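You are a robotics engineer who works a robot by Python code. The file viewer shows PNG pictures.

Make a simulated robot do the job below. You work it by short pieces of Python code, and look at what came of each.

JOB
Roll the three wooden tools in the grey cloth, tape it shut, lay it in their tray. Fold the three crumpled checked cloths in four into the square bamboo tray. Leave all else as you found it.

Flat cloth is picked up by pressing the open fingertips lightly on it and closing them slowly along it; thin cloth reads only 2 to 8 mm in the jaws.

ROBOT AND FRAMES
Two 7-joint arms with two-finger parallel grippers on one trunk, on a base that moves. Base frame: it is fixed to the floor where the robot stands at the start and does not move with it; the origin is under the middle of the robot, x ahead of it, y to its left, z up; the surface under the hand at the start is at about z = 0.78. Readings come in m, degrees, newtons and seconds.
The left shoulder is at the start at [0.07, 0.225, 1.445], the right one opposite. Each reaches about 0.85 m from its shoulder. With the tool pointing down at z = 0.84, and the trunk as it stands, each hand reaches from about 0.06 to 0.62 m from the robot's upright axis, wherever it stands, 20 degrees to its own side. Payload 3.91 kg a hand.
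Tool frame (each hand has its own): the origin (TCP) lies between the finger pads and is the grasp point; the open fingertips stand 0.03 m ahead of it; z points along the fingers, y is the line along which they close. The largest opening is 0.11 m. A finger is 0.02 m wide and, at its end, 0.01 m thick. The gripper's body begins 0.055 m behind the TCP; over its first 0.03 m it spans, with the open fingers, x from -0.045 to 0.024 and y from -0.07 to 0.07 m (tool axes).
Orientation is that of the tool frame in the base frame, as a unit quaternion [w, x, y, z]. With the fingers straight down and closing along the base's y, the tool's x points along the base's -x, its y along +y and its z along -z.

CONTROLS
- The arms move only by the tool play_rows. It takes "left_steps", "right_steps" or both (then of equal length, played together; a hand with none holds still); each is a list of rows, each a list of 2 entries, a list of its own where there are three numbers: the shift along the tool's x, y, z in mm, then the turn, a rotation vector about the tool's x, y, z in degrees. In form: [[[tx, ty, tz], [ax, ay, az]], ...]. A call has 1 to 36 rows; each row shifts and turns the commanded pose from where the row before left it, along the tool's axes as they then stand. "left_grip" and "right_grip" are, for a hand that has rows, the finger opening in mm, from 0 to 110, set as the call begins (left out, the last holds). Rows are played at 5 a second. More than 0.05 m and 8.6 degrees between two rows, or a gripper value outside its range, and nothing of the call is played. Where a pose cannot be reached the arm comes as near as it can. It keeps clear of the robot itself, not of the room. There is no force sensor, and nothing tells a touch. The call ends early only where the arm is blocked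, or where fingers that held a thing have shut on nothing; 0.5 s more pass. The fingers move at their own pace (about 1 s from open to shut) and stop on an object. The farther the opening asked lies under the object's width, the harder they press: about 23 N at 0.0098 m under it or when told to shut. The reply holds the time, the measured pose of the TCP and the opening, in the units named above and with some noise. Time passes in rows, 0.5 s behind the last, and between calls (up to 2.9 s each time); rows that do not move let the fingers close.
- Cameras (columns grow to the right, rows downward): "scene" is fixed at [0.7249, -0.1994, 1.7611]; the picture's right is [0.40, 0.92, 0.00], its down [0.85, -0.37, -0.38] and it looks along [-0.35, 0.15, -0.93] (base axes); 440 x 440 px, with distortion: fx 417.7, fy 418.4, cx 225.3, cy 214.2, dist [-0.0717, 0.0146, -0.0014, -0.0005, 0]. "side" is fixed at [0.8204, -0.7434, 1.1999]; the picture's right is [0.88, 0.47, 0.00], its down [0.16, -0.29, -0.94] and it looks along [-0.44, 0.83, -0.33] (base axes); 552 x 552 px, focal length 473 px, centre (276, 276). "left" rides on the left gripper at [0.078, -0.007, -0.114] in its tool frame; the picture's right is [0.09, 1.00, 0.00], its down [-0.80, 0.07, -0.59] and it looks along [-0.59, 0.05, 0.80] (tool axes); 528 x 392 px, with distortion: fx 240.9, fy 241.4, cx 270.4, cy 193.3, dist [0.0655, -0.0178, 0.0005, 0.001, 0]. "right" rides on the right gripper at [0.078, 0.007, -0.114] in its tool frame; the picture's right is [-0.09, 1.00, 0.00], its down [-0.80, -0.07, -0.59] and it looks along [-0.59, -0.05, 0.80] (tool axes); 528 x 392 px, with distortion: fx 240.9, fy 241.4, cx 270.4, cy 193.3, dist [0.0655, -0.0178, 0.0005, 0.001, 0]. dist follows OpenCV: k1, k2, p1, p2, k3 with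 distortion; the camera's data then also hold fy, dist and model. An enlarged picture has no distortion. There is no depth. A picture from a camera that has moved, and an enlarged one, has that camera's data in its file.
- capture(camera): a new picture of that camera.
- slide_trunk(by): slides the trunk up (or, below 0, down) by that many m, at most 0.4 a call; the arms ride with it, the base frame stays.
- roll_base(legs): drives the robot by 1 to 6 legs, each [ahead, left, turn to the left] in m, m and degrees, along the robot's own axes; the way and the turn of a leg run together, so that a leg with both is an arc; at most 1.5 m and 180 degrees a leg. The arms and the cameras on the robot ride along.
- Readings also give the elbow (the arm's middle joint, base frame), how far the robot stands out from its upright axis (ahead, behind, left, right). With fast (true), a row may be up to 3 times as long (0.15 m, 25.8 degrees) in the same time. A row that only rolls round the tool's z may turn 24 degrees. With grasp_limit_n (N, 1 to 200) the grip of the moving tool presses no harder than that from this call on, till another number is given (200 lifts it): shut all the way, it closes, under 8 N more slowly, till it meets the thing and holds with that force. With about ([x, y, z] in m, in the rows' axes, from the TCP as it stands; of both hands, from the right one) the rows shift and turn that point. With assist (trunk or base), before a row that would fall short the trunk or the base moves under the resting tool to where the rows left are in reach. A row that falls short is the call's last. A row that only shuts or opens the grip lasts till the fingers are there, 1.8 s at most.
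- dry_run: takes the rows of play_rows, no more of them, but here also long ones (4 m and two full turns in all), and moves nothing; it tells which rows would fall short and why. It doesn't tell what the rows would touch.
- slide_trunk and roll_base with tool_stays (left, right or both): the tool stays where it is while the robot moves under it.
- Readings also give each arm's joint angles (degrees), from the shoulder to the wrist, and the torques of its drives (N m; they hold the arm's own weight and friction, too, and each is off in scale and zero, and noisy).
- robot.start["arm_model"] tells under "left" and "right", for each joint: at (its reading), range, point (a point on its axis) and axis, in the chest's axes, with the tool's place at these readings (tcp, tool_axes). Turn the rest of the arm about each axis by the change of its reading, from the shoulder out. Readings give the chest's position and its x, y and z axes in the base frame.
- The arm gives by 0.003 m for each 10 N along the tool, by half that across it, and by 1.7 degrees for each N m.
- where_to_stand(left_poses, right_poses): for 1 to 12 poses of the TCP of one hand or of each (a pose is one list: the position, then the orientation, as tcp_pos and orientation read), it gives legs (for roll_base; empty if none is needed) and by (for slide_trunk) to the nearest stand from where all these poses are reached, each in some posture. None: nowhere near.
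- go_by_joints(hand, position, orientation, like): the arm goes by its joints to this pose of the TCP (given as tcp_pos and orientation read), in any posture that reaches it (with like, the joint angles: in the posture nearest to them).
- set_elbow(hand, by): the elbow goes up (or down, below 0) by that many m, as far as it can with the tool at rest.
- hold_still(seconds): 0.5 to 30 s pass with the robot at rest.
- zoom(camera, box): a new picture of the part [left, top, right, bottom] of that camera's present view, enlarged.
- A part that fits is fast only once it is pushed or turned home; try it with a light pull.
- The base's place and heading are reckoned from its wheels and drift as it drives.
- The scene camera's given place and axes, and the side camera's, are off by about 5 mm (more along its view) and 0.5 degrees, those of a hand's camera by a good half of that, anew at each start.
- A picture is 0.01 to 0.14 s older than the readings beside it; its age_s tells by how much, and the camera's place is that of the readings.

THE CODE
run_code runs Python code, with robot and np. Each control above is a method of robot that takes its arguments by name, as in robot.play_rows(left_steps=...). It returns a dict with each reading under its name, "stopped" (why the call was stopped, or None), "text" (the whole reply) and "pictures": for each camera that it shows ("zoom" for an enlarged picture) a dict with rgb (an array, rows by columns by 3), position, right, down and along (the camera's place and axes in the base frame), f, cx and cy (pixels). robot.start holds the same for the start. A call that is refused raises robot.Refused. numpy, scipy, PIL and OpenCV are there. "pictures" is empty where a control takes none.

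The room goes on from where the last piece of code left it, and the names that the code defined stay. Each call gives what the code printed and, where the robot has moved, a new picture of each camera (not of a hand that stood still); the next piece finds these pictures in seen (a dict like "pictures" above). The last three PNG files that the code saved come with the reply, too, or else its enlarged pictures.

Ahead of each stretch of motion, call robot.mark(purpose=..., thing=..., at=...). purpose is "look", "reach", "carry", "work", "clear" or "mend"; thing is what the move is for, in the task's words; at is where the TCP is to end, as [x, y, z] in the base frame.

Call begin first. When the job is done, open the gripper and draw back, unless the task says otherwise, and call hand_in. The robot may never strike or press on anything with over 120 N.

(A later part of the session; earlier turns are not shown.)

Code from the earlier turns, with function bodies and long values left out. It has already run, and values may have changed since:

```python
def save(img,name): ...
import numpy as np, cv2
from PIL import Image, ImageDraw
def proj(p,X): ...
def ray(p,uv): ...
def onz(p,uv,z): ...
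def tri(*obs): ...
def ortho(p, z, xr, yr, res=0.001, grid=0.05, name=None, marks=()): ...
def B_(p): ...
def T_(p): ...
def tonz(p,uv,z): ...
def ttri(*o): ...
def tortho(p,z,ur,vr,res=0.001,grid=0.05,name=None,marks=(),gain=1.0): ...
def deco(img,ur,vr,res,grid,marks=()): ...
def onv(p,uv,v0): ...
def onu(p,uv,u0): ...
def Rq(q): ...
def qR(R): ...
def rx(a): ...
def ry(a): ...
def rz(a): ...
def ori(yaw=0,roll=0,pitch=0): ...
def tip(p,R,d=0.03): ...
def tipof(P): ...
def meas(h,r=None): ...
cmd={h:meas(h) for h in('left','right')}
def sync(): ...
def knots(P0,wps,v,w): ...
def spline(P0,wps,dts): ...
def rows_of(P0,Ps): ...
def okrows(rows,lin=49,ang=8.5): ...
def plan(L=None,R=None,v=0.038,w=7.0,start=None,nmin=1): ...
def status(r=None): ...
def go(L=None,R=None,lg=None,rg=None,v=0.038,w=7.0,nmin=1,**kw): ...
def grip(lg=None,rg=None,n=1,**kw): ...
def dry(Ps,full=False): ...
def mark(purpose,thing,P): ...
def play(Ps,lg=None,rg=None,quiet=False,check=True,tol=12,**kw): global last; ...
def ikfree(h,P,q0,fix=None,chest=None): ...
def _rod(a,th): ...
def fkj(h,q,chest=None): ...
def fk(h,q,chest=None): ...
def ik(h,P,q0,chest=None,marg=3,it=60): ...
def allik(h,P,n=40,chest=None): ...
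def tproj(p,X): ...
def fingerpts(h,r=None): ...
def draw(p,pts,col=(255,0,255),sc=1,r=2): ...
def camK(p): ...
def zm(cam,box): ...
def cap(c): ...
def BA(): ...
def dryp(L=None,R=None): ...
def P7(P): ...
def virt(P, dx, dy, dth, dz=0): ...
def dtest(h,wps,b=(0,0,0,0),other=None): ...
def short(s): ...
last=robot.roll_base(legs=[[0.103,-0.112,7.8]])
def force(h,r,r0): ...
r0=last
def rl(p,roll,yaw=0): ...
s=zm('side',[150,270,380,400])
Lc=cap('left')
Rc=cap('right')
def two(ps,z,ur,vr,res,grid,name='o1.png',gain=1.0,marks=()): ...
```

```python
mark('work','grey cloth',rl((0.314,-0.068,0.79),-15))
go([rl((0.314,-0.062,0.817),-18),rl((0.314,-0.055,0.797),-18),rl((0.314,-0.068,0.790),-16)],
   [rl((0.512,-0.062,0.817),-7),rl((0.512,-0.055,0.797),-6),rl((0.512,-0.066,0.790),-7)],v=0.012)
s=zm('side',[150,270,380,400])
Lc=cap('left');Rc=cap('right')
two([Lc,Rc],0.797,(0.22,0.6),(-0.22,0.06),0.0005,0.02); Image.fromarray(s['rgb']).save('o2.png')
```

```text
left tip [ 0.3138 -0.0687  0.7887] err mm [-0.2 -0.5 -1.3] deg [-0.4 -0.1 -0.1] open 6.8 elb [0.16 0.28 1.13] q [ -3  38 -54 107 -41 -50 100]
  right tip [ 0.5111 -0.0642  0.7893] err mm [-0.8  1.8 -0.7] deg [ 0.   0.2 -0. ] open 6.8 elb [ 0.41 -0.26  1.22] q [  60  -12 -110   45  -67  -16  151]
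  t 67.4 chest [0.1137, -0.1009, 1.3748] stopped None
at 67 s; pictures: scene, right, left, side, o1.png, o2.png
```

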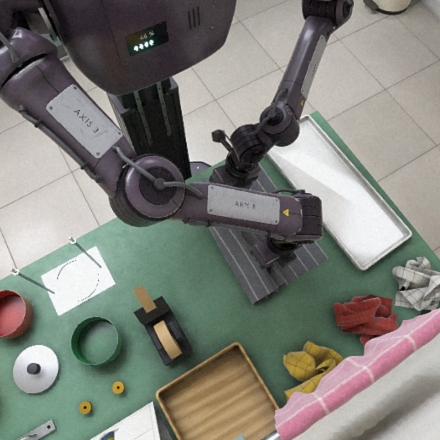

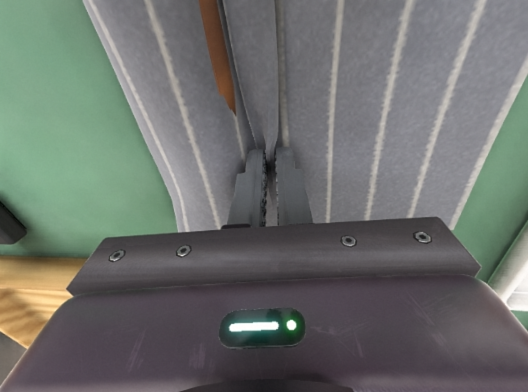

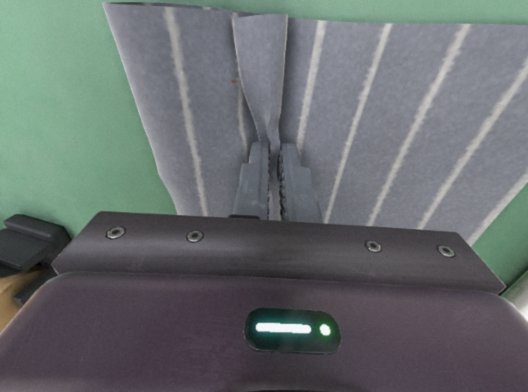

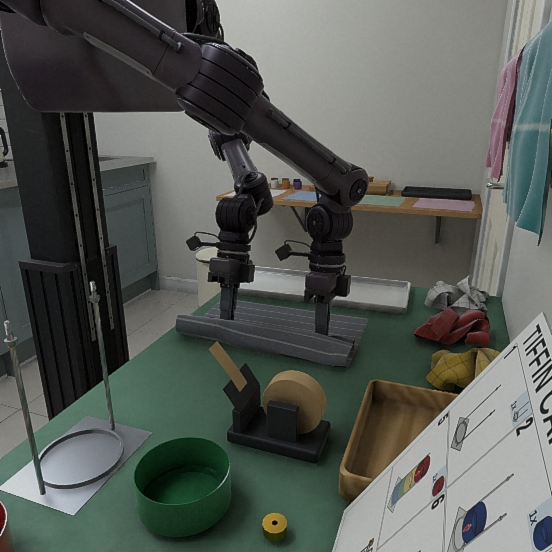

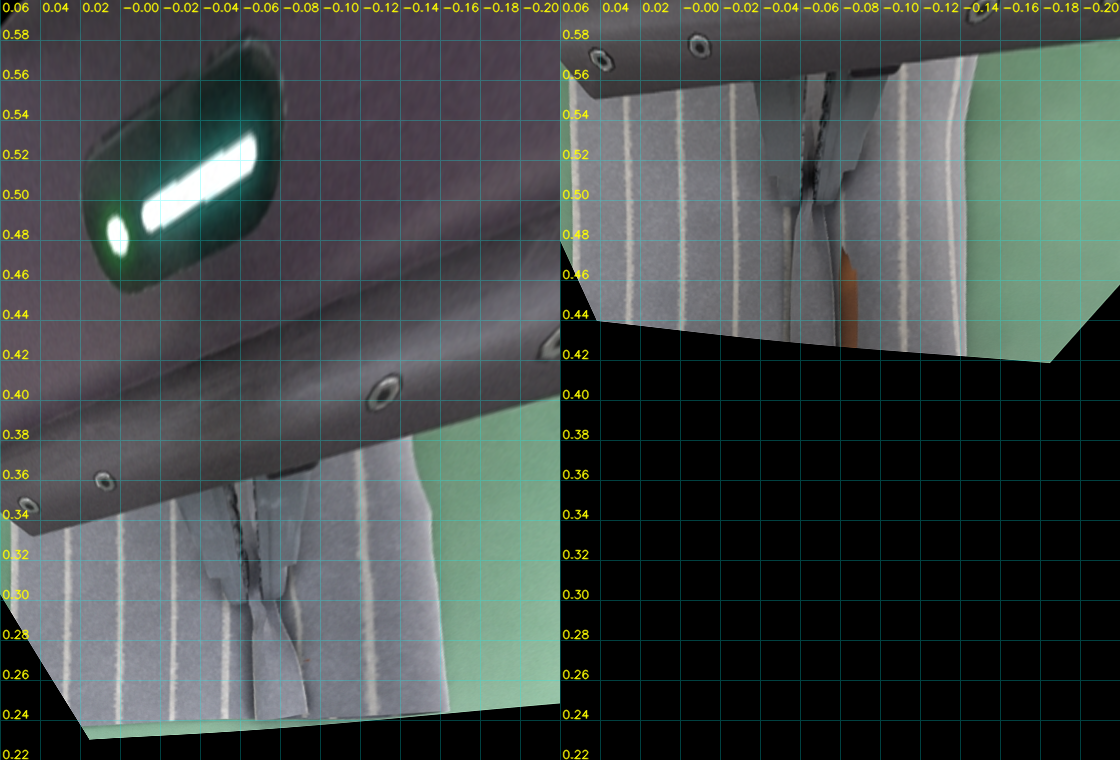

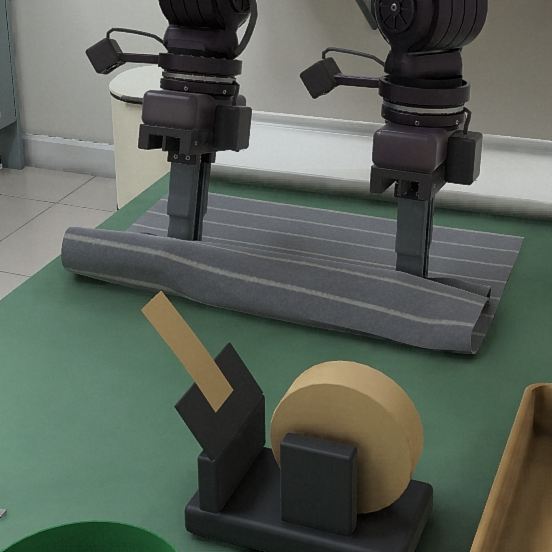

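```python
b=zm('right',[150,0,350,160]); a=zm('left',[170,0,370,160]); s=zm('side',[290,310,370,375])
for h in cmd: print(h,force(h,last,r0))
```

```text
left [ 13.2 -21.3 -22.5]
right [ 1.3 -3.2 -2.3]
at 67 s; pictures: 212_zoom.png, 213_zoom.png, 214_zoom.png
```

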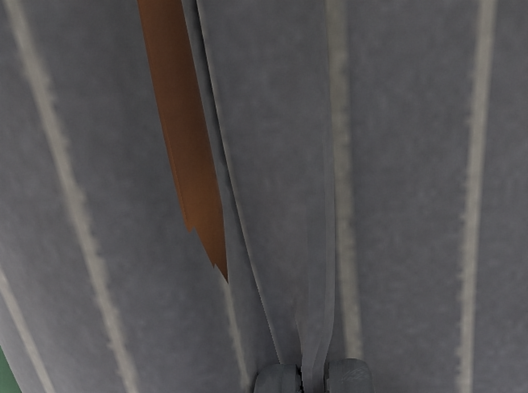

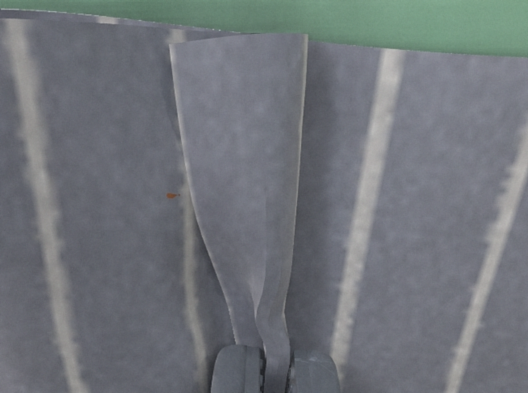

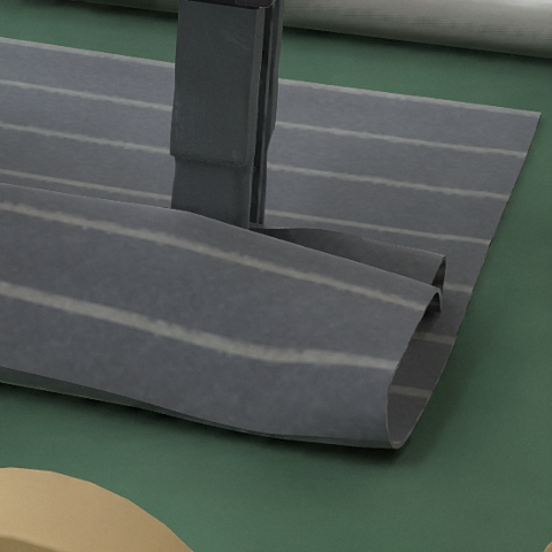

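```python
def ctr(c,roll,ext=0.012,yaw=0):
    R=rx(roll)@ori(yaw); return (np.array(c,float)-R[:,2]*(0.03-ext),R)   # bundle centre c lies ext behind the fingertips
up={h:(cmd[h][0]+[0,0,0.05],cmd[h][1]) for h in cmd}
aw=[up['right']]+[tip((0.56,-0.3,0.98),ori(0,0,10))]*9
for u in (0.36,0.41):
  for r0_ in (10,20,30):
    print(u,r0_,short(dtest('left',[up['left'],up['left'],ctr((u,-0.11,0.84),r0_/2),ctr((u,-0.11,0.80),r0_),ctr((u,-0.105,0.81),0),ctr((u,-0.1,0.815),-30),ctr((u,-0.09,0.82),-50),ctr((u,-0.085,0.83),-65),ctr((u,-0.08,0.84),-75),ctr((u,-0.08,0.85),-85)],other=aw)))
print('both',dtest('left',[up['left'],ctr((0.32,-0.115,0.84),10),ctr((0.32,-0.115,0.80),20),ctr((0.32,-0.12,0.81),0),ctr((0.32,-0.13,0.81),-20),ctr((0.32,-0.15,0.81),-30),ctr((0.32,-0.17,0.81),-40),ctr((0.32,-0.19,0.81),-50)],
   other=[up['right'],ctr((0.5,-0.115,0.84),10),ctr((0.5,-0.115,0.80),20),ctr((0.5,-0.12,0.81),0),ctr((0.5,-0.13,0.81),-20),ctr((0.5,-0.15,0.81),-30),ctr((0.5,-0.17,0.81),-40),ctr((0.5,-0.19,0.81),-50)]))
```

```text
0.36 10 ok
0.36 20 ok
0.36 30 ok
0.41 10 ok
0.41 20 ok
0.41 30 ok
both right hand would fall short: row 7 (row 7: the arm would meet the robot's body; short by 0.009
at 67 s; pictures: scene, side
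```

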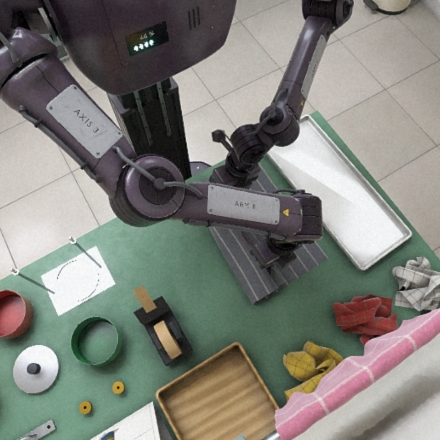

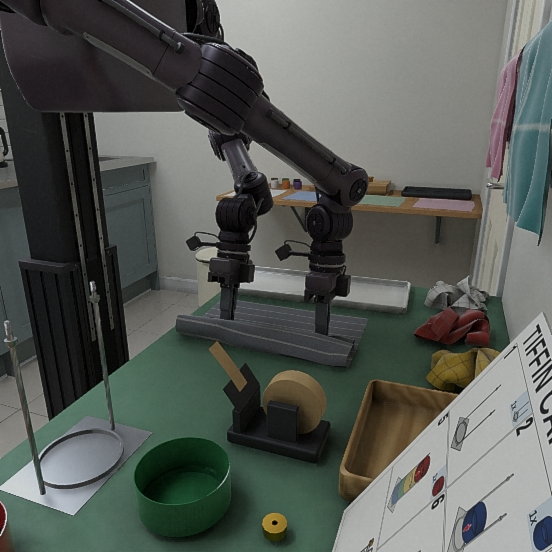

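```python
mark('clear','grey cloth',rl((0.314,-0.055,0.83),-14))
go([rl((0.314,-0.061,0.791),-16)],[rl((0.512,-0.060,0.791),-6)],lg=20,rg=20,v=0.003,quiet=True)
go([rl((0.314,-0.055,0.825),-14)],[rl((0.512,-0.06,0.828),-4)],v=0.02,quiet=True)
mark('reach','rolled tools',ctr((0.405,-0.11,0.80),15))
go([rl((0.32,-0.07,0.85),-7),rl((0.35,-0.10,0.86),5),ctr((0.40,-0.116,0.86),15)],
   [rl((0.53,-0.13,0.88),0),tip((0.57,-0.27,0.95),ori(0,0,5)),tip((0.58,-0.33,0.98),ori(0,0,8))],lg=95,rg=34)
s=zm('side',[150,270,380,400]); Lc=cap('left')
sp=zm('scene',[170,140,340,320])
two([Lc,sp],0.797,(0.22,0.6),(-0.2,0.08),0.0005,0.02); Image.fromarray(s['rgb']).save('o2.png')
```

```text
left tip [ 0.3999 -0.1131  0.8477] err mm [-0.1 -0.1 -0.7] deg [-0.1 -0.   0.2] open 94.6 elb [0.19 0.12 1.07] q [   2    5  -49   94  -24 -104   72]
  right tip [ 0.5796 -0.3294  0.98  ] err mm [-0.4  0.7 -0. ] deg [-0.2 -0.   0.2] open 33.8 elb [ 0.38 -0.56  1.34] q [ 82  49 -98 102 -72 -15 142]
  t 74.8 chest [0.1145, -0.104, 1.3732] stopped None
at 75 s; pictures: scene, right, left, side, o1.png, o2.png
```

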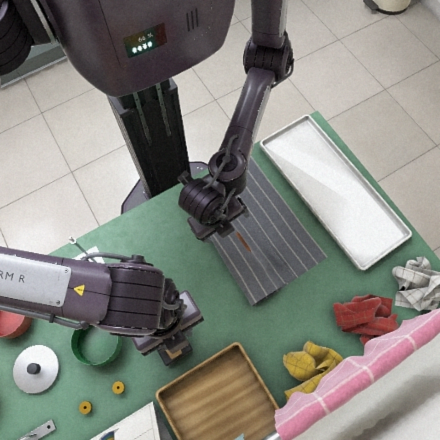

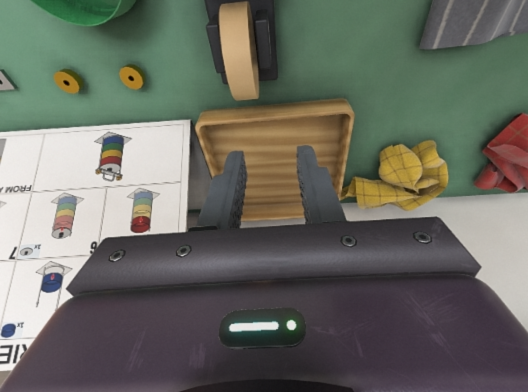

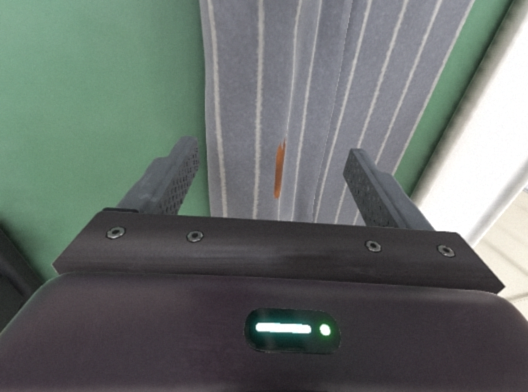

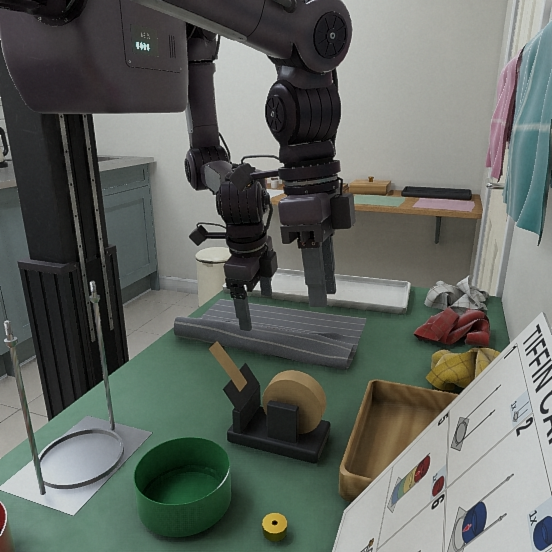

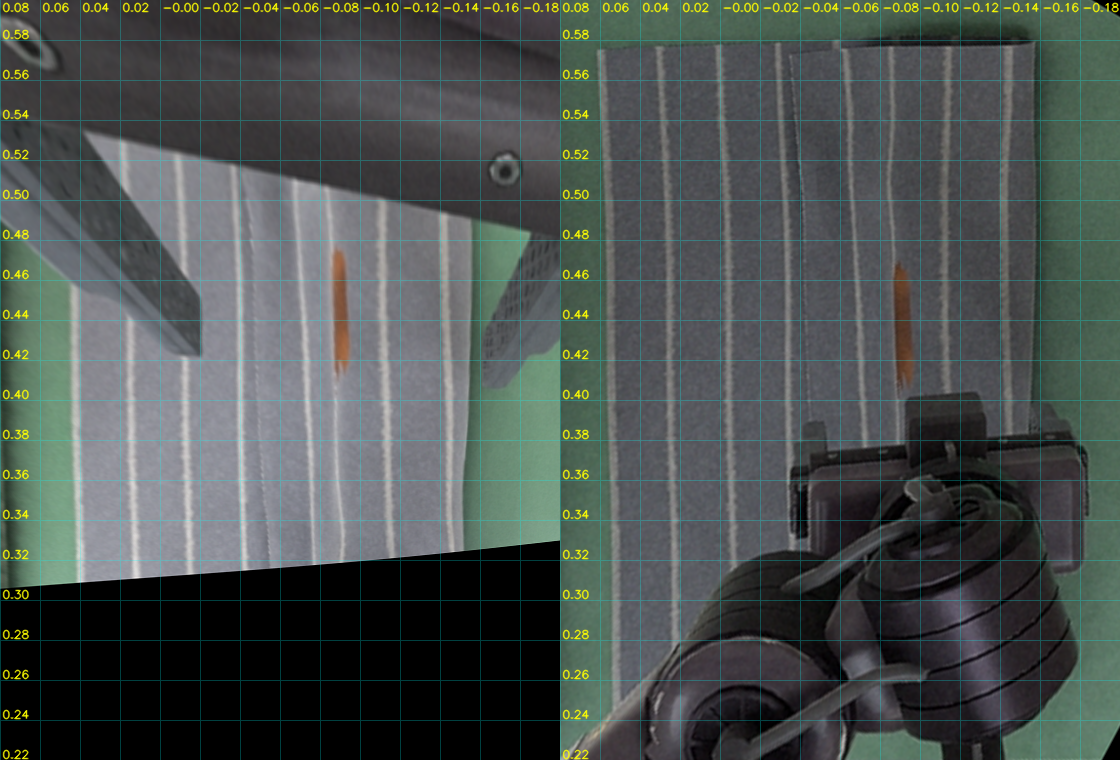

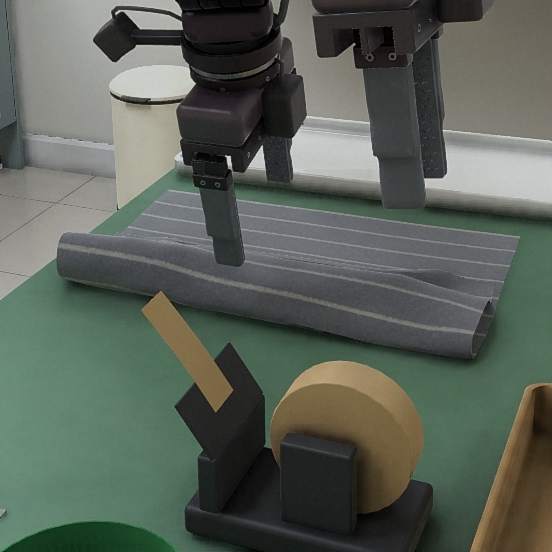

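```python
go([rl((0.387,-0.1165,0.815),9)+(0.02,),rl((0.385,-0.115,0.7905),8)+(0.012,)],lg=92,quiet=True)
r0=last; status()
mark('work','rolled tools',rl((0.385,-0.115,0.788),8))
go([rl((0.385,-0.115,0.7885),8)],lg=0,grasp_limit_n=12,nmin=5)
s=zm('side',[150,270,380,400]); a=zm('left',[140,0,420,220])
```

```text
left tip [ 0.3842 -0.1153  0.7897] err mm [-0.9 -0.4 -0.8] deg [ 0.2 -0.1  0.2] open 92.0 elb [0.18 0.14 1.08] q [  0   9 -50  90 -22 -89  73]
  right tip [ 0.5796 -0.3291  0.9797] err mm [-0.5  1.  -0.3] deg [-0.2 -0.   0.2] open 33.8 elb [ 0.38 -0.55  1.34] q [ 82  49 -98 102 -72 -15 142]
  t 76.2 chest [0.1145, -0.1042, 1.3732] stopped None
  left tip [ 0.3845 -0.1158  0.79  ] err mm [-0.4 -0.8  1.5] deg [0.1 0.1 0.3] open 57.4 elb [0.18 0.14 1.08] q [  0   9 -50  90 -22 -89  73]
  right tip [ 0.5795 -0.3292  0.9797] err mm [-0.5  0.9 -0.3] deg [-0.2 -0.   0.2] open 33.8 elb [ 0.38 -0.55  1.34] q [ 82  48 -98 102 -72 -15 142]
  t 79.2 chest [0.1142, -0.1044, 1.3732] stopped None
at 79 s; pictures: scene, left, side, 237_zoom.png, 238_zoom.png
```

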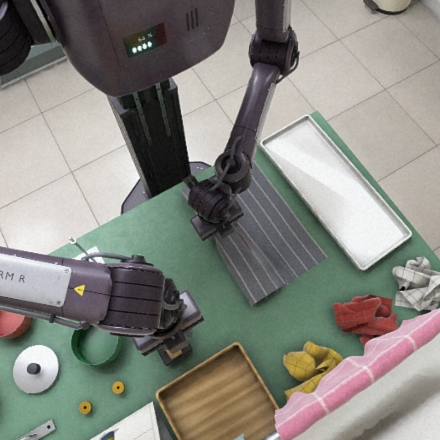

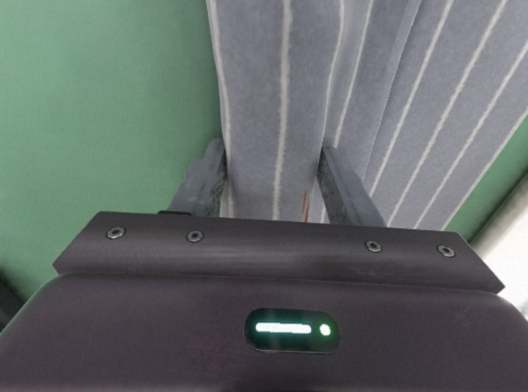

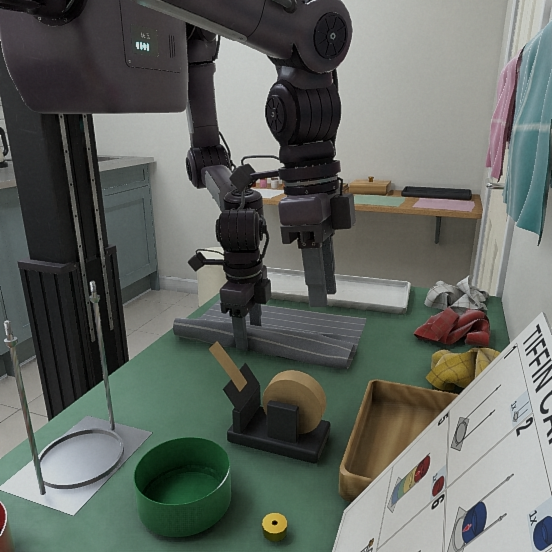

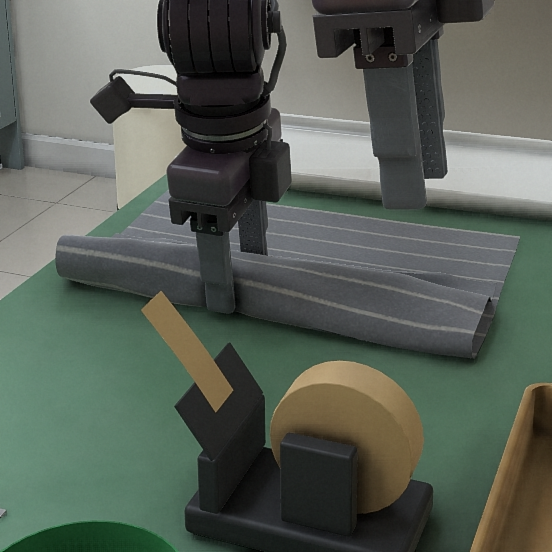

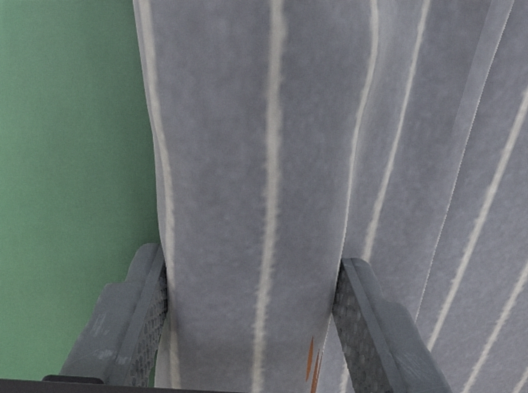

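```python
def byc(c,roll,off,yaw=0):
    R=rx(roll)@ori(yaw); return (np.array(c,float)-R@np.array(off),R)
offL=(0,0.012,0.024)
print(cmd['left'][0]+cmd['left'][1]@np.array(offL))
W=[byc((0.385,v,z),-th,offL) for th,v,z in[(15,-0.106,0.800),(30,-0.111,0.804),(45,-0.118,0.8085),(60,-0.126,0.813),(76,-0.135,0.823)]]
mark('work','rolled tools',W[-1])
go(W,v=0.03,w=5.5)
s=zm('side',[150,270,380,400]); sp=zm('scene',[150,140,330,330])
```

```text
[ 0.385  -0.104   0.7961]
  left tip [ 0.3846 -0.1435  0.8331] err mm [-0.6  0.3 -0.1] deg [-0.1 -0.1  0.3] open 16.0 elb [0.15 0.16 1.08] q [ -6  11 -10  64 -78   3  59]
  right tip [ 0.5796 -0.3288  0.9799] err mm [-0.4  1.3 -0.1] deg [-0.2 -0.   0.2] open 33.8 elb [ 0.38 -0.55  1.34] q [ 82  49 -98 102 -72 -15 142]
  t 83.1 chest [0.1145, -0.1035, 1.3748] stopped None
at 83 s; pictures: scene, left, side, 242_zoom.png, 243_zoom.png
```

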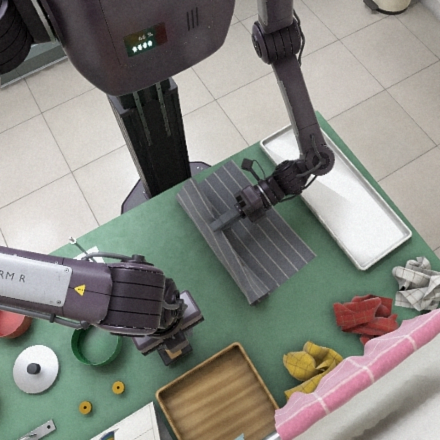

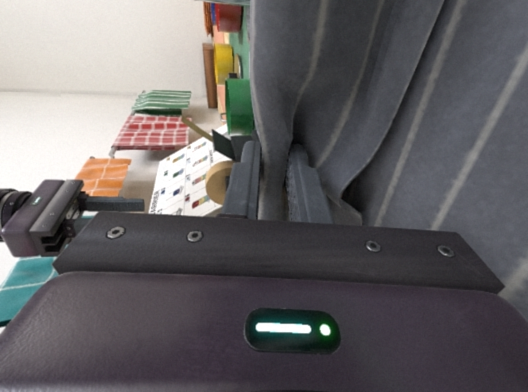

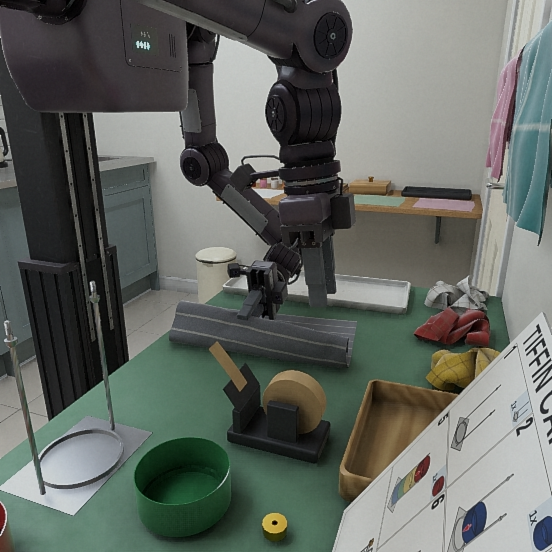

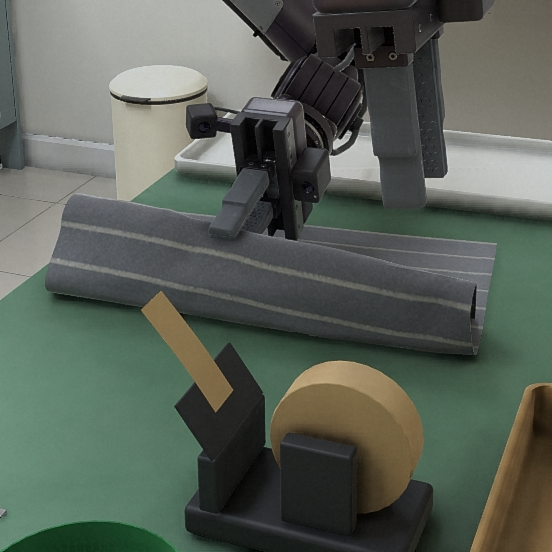

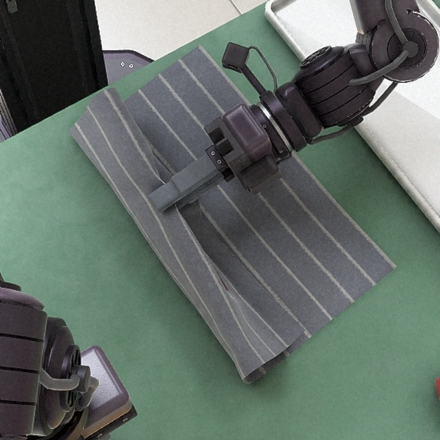

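```python
two([sp],0.79,(0.2,0.62),(-0.22,0.08),0.0004,0.02,gain=1.3)
s=zm('side',[320,305,380,375]); Image.fromarray(np.clip(s['rgb']*1.6,0,255).astype(np.uint8)).save('o2.png')
Lc=cap('left'); a=zm('left',[220,0,528,230]); Image.fromarray(np.clip(cv2.resize(np.rot90(a['rgb'],-1).copy(),None,fx=1.6,fy=1.6)*1.6,0,255).astype(np.uint8)).save('o3.png')
```

```text
at 83 s; pictures: o1.png, o2.png, o3.png
```

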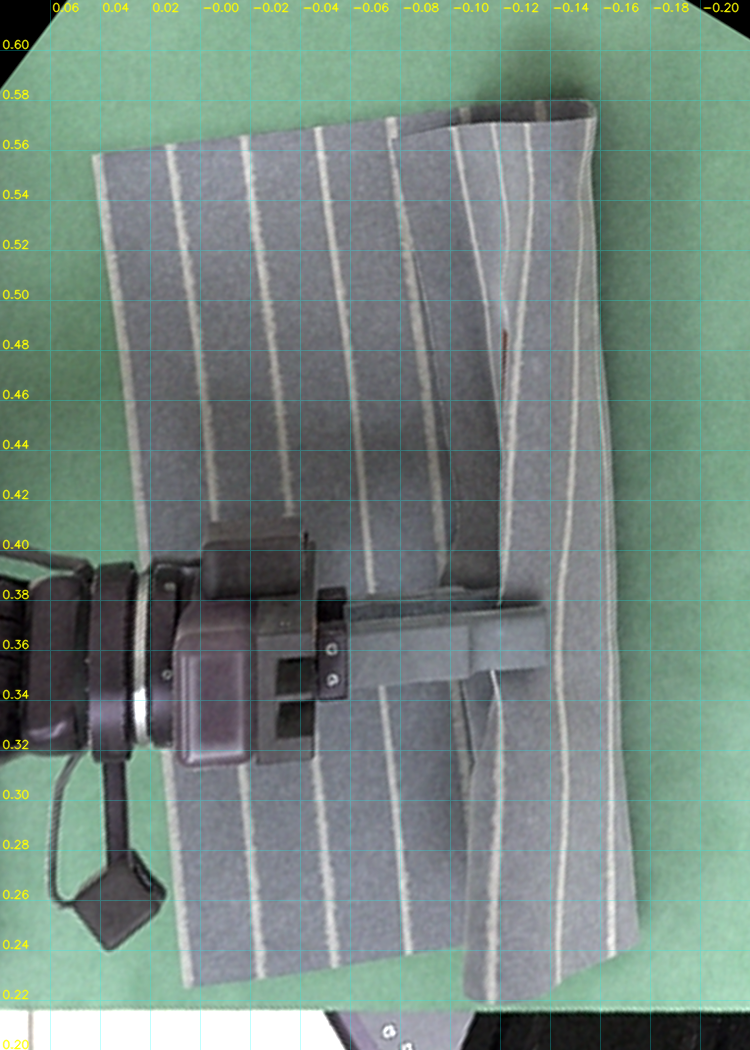

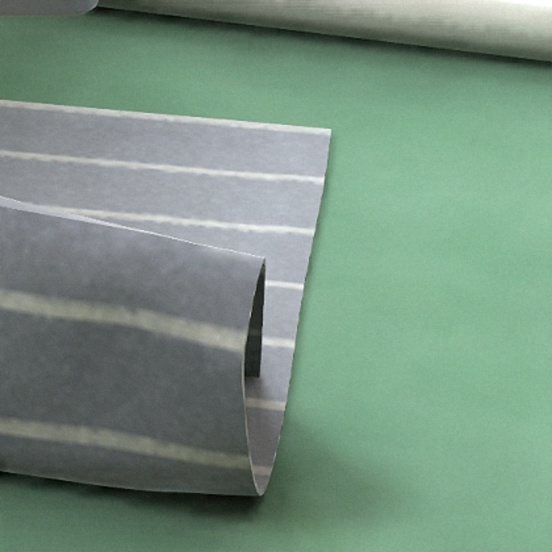

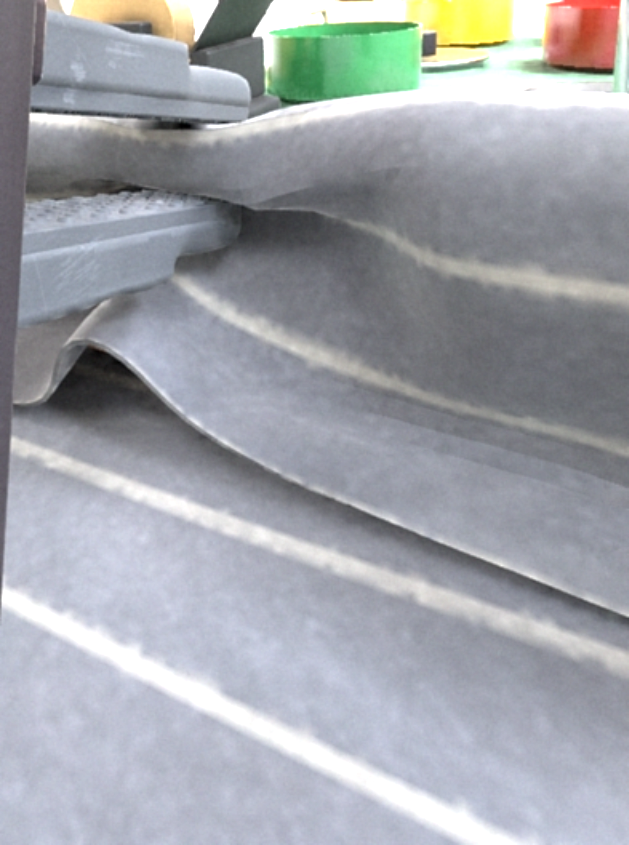

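```python
def ry_(p,roll,yaw): return tip(p,rz(yaw)@rx(roll)@ori())
W=[ry_((0.385,-0.127,0.829),-72,0.5),ry_((0.385,-0.112,0.814),-64,1.5),ry_((0.385,-0.110,0.802),-57,2)]
mark('work','rolled tools',W[-1])
go(W,v=0.012,w=4)
sp=zm('scene',[150,140,330,330]); two([sp],0.79,(0.2,0.62),(-0.22,0.08),0.0005,0.02,gain=1.3)
s=zm('side',[150,270,380,400]); Image.fromarray(np.clip(s['rgb']*1.4,0,255).astype(np.uint8)).save('o2.png')
a=zm('left',[200,0,500,230]); Image.fromarray(np.clip(cv2.resize(np.rot90(a['rgb'],-1).copy(),None,fx=1.3,fy=1.3)*1.4,0,255).astype(np.uint8)).save('o3.png')
```

```text
left tip [ 0.3848 -0.1098  0.8021] err mm [-0.3  0.3 -0. ] deg [-0.3 -0.3  0.2] open 16.0 elb [0.12 0.19 1.09] q [-12  17 -14  81 -64 -10  70]
  right tip [ 0.5796 -0.3286  0.98  ] err mm [-0.4  1.6 -0. ] deg [-0.3 -0.   0.1] open 33.8 elb [ 0.38 -0.55  1.34] q [ 82  48 -98 102 -72 -15 142]
  t 84.9 chest [0.114, -0.1032, 1.375] stopped None
at 85 s; pictures: scene, left, side, o1.png, o2.png, o3.png
```

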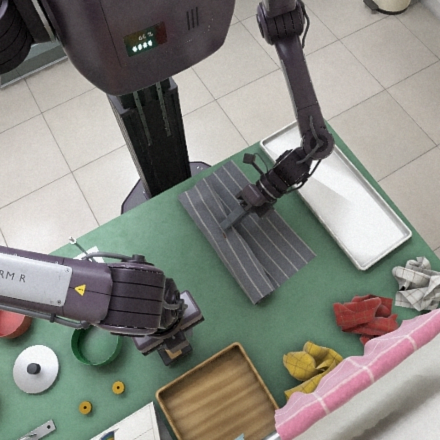

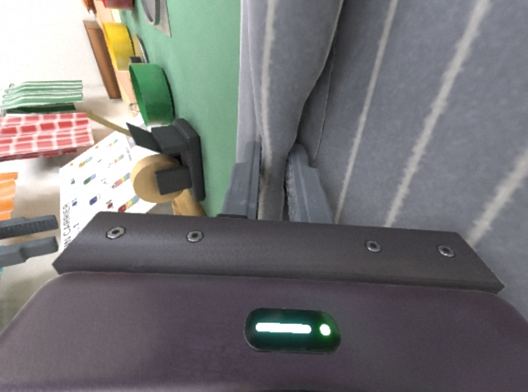

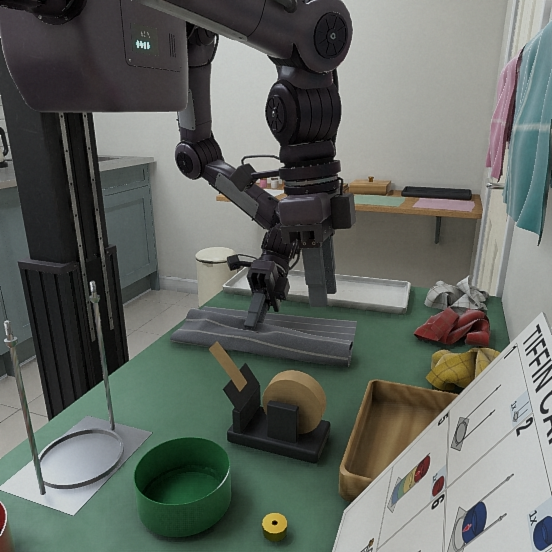

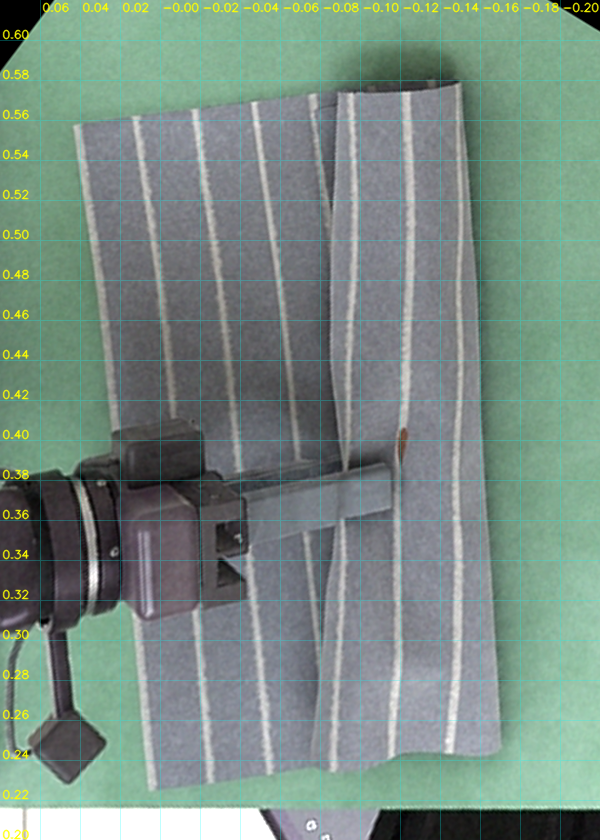

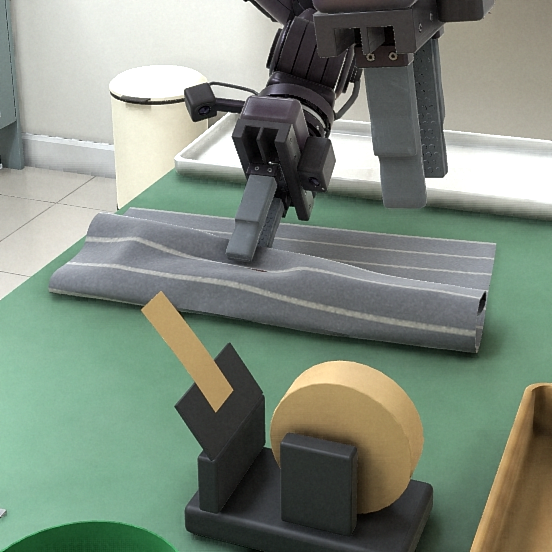

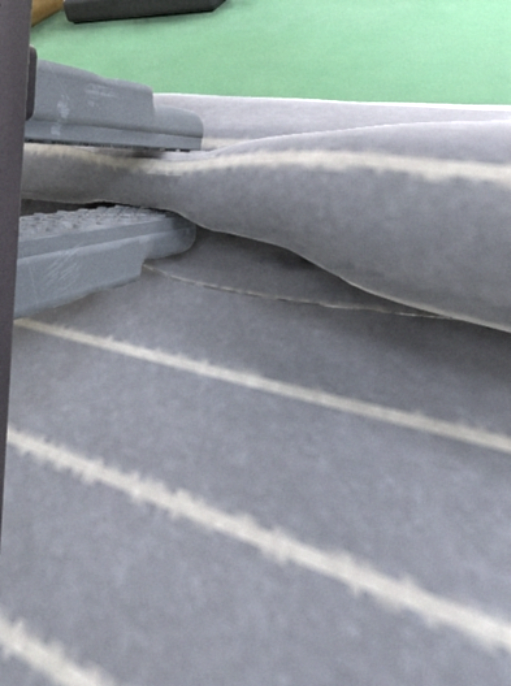

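```python
Lw=[ry_((0.385,-0.07,0.84),-50,2),ry_((0.33,-0.03,0.84),-20,4),ry_((0.295,-0.01,0.81),0,6),ry_((0.295,-0.01,0.781),0,6),ry_((0.3,-0.09,0.86),5,4),ry_((0.305,-0.17,0.81),15,3),ry_((0.305,-0.17,0.81),25,3)]
for b in [(0,0,0,0),(0,0,0,-0.05),(0,0.04,0,0),(0,0.06,0,-0.03),(0.03,0.05,0,0)]:
  for ur_,pi in ((0.49,0),(0.47,0)):
    Rw=[tip((0.56,-0.2,0.93),ori()),tip((0.53,-0.05,0.86),ori(3)),tip((ur_,0.012,0.81),ori(6,0,pi)),tip((ur_,0.012,0.781),ori(6,0,pi)),ry_((ur_,-0.08,0.86),8,4),ry_((ur_+0.01,-0.165,0.80),20,3),ry_((ur_+0.01,-0.165,0.80),30,3)]
    print(b,ur_,dtest('left',Lw,b,other=[virt(P,*b) for P in Rw]))
```

```text
(0, 0, 0, 0) 0.49 right hand would fall short: row 4 (row 4: the arm would meet the robot's body; short by 0.031 
(0, 0, 0, 0) 0.47 right hand would fall short: row 4 (row 4: the arm would meet the robot's body; short by 0.016 
(0, 0, 0, -0.05) 0.49 left hand would fall short: row 5, 6, 7 (row 5: joint 5, 7 at its end (1 is at the shoulder); s
(0, 0, 0, -0.05) 0.47 left hand would fall short: row 5, 6, 7 (row 5: joint 5, 7 at its end (1 is at the shoulder); s
(0, 0.04, 0, 0) 0.49 left hand would fall short: row 7 (row 7: the arm would meet the robot's body; short by 0.004 m
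(0, 0.04, 0, 0) 0.47 left hand would fall short: row 7 (row 7: the arm would meet the robot's body; short by 0.004 m
(0, 0.06, 0, -0.03) 0.49 left hand would fall short: row 6, 7 (row 6: the arm would meet the robot's body; short by 0.01
(0, 0.06, 0, -0.03) 0.47 left hand would fall short: row 6, 7 (row 6: the arm would meet the robot's body; short by 0.01
(0.03, 0.05, 0, 0) 0.49 left hand would fall short: row 7 (row 7: the arm would meet the robot's body; short by 0.003 m
(0.03, 0.05, 0, 0) 0.47 left hand would fall short: row 7 (row 7: the arm would meet the robot's body; short by 0.003 m
at 85 s; pictures: scene, side
```

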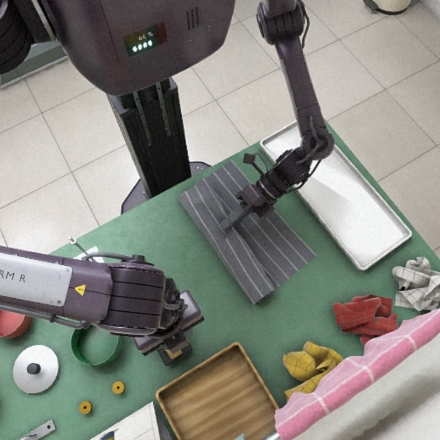

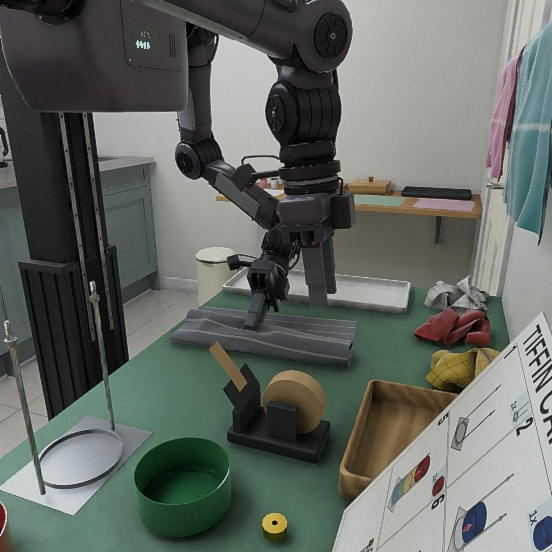

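```python
Lw=[ry_((0.385,-0.07,0.84),-50,2),ry_((0.33,-0.03,0.83),-20,4),ry_((0.30,-0.01,0.80),0,4),ry_((0.30,-0.01,0.781),0,4),ry_((0.303,-0.03,0.82),0,2),ry_((0.305,-0.08,0.845),0,0),ry_((0.31,-0.13,0.83),5,0),ry_((0.31,-0.165,0.81),12,0)]
for b in [(0,0,0,-0.02),(0,0,0,-0.03),(0,0,0,-0.04),(0,0.04,0,0)]:
  for ur_,pi in ((0.49,0),):
    Rw=[tip((0.56,-0.2,0.93),ori()),tip((0.53,-0.05,0.86),ori(3)),tip((ur_,0.012,0.80),ori(6,0,pi)),tip((ur_,0.012,0.781),ori(6,0,pi)),ry_((ur_,-0.01,0.83),3,5),ry_((ur_,-0.08,0.86),8,4),ry_((ur_+0.01,-0.14,0.84),15,3),ry_((ur_+0.01,-0.165,0.80),25,3)]
    print(b,ur_,dtest('left',Lw,b,other=[virt(P,*b) for P in Rw]))
```

```text
(0, 0, 0, -0.02) 0.49 right hand would fall short: row 4 (row 4: the arm would meet the robot's body; short by 0.013 
(0, 0, 0, -0.03) 0.49 right hand would fall short: row 4 (row 4: the arm would meet the robot's body; short by 0.004 
(0, 0, 0, -0.04) 0.49 ok
(0, 0.04, 0, 0) 0.49 ok
at 85 s; pictures: scene, side
```

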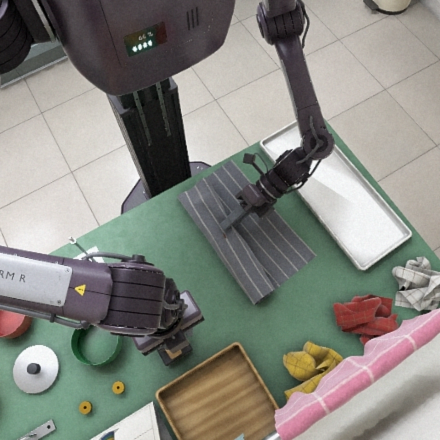

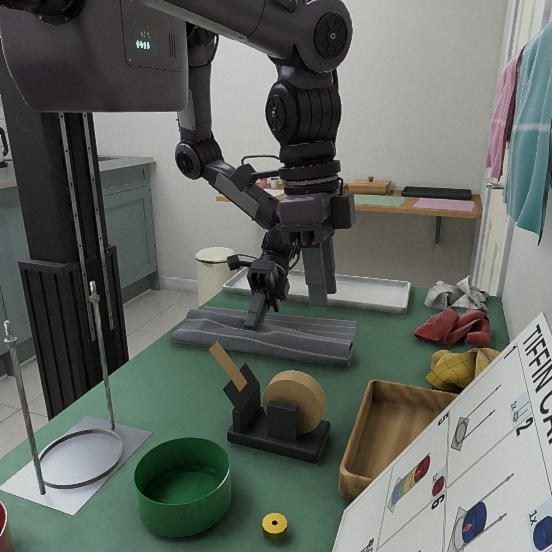

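```python
p,R=cmd['left']
mark('clear','rolled tools',(p-R[:,2]*0.04,R))
go([(p-R[:,1]*0.005,R)],lg=28,v=0.003,quiet=True)
p,R=cmd['left']
mark('reach','grey cloth',ry_((0.30,-0.01,0.781),0,6))
go([(p-R[:,2]*0.032,R,0.012),ry_((0.345,-0.035,0.85),-28,4),ry_((0.30,-0.01,0.86),0,6)],
   [tip((0.575,-0.29,0.97),ori(0,0,6)),tip((0.55,-0.14,0.92),ori(3)),tip((0.495,0.008,0.86),ori(6))],rg=34)
sp=zm('scene',[150,140,330,330]);Lc=cap('left');Rc=cap('right'); two([Lc,Rc],0.782,(0.2,0.62),(-0.2,0.08),0.0005,0.02,gain=1.2)
s=zm('side',[150,270,380,400]); Image.fromarray(np.clip(s['rgb']*1.4,0,255).astype(np.uint8)).save('o2.png')
```

```text
left tip [ 0.2993 -0.0096  0.8589] err mm [-0.7  0.6 -1.1] deg [-0.3 -0.1  0.1] open 28.1 elb [0.04 0.18 1.11] q [-28  15 -20 121 -72 -86 103]
  right tip [0.4943 0.0097 0.8592] err mm [-0.5  1.7 -0.8] deg [0.  0.3 0.1] open 33.8 elb [ 0.42 -0.25  1.25] q [  65  -14 -104   56  -70  -15  153]
  t 89.7 chest [0.1132, -0.101, 1.3745] stopped None
at 90 s; pictures: scene, right, left, side, o1.png, o2.png
```

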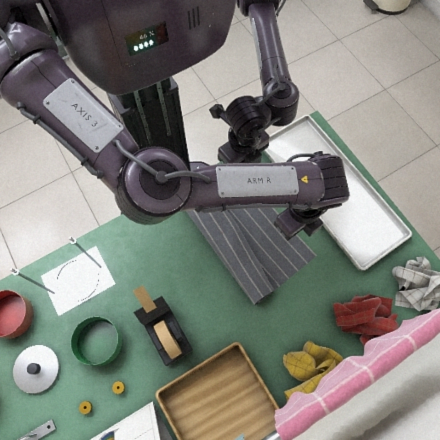

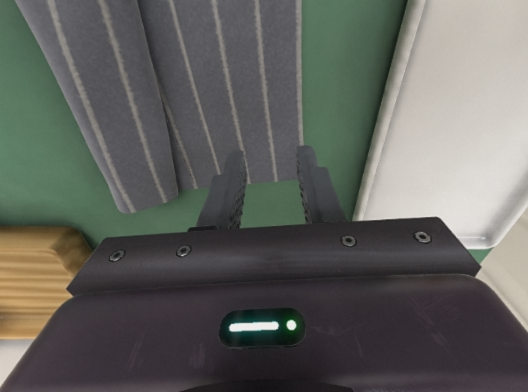

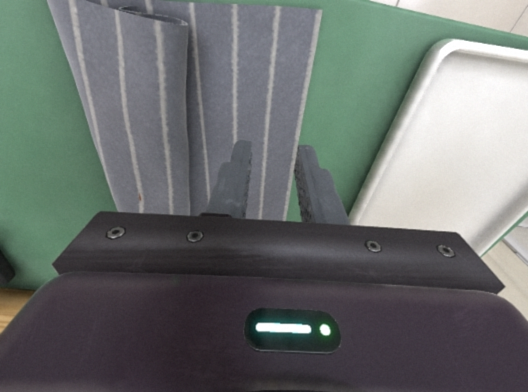

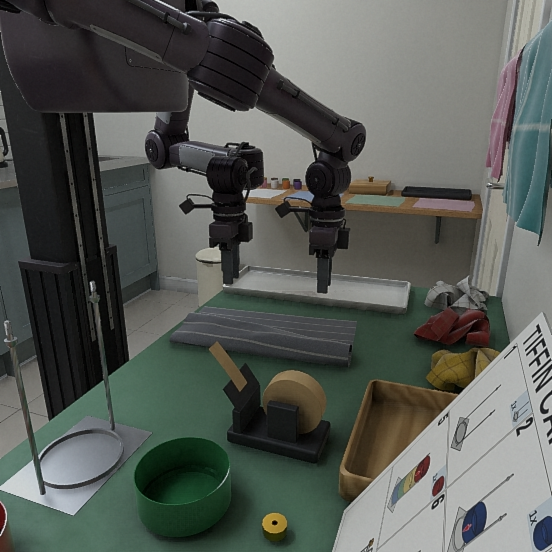

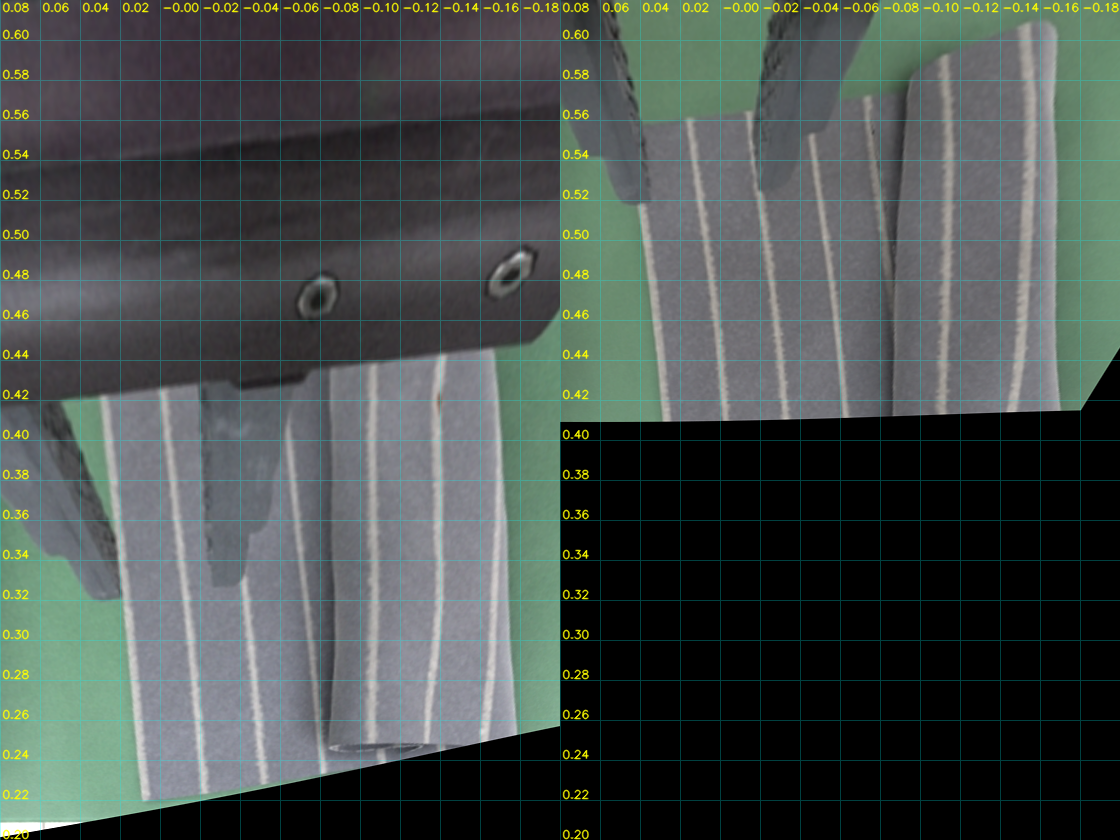

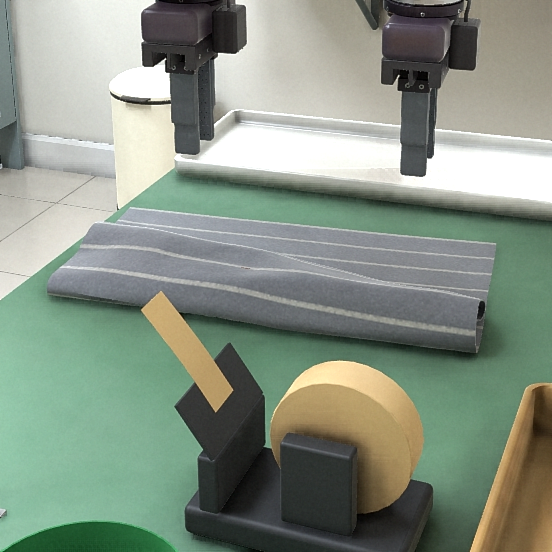

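```python
last=robot.slide_trunk(by=-0.04); sync()
go([ry_((0.30,-0.004,0.797),0,6)+(0.015,),ry_((0.30,-0.004,0.7800),0,6)+(0.007,)],[ry_((0.49,0.0145,0.797),0,6)+(0.015,),ry_((0.49,0.0145,0.7800),0,6)+(0.007,)],lg=31,rg=31)
a=zm('left',[170,60,390,220]);b=zm('right',[170,60,390,220])
```

```text
left tip [ 0.3005 -0.0032  0.7814] err mm [0.4 0.7 1.4] deg [ 0.2 -0.1  0.1] open 31.2 elb [0.09 0.25 1.08] q [-19  30 -34 115 -57 -76 104]
  right tip [0.4908 0.0153 0.7819] err mm [0.6 0.8 1.9] deg [ 0.1 -0.3 -0. ] open 30.8 elb [ 0.41 -0.24  1.19] q [  60  -17 -105   47  -66  -18  148]
  t 92.3 chest [0.1122, -0.1014, 1.335] stopped None
at 92 s; pictures: scene, right, left, side, 282_zoom.png, 283_zoom.png
```

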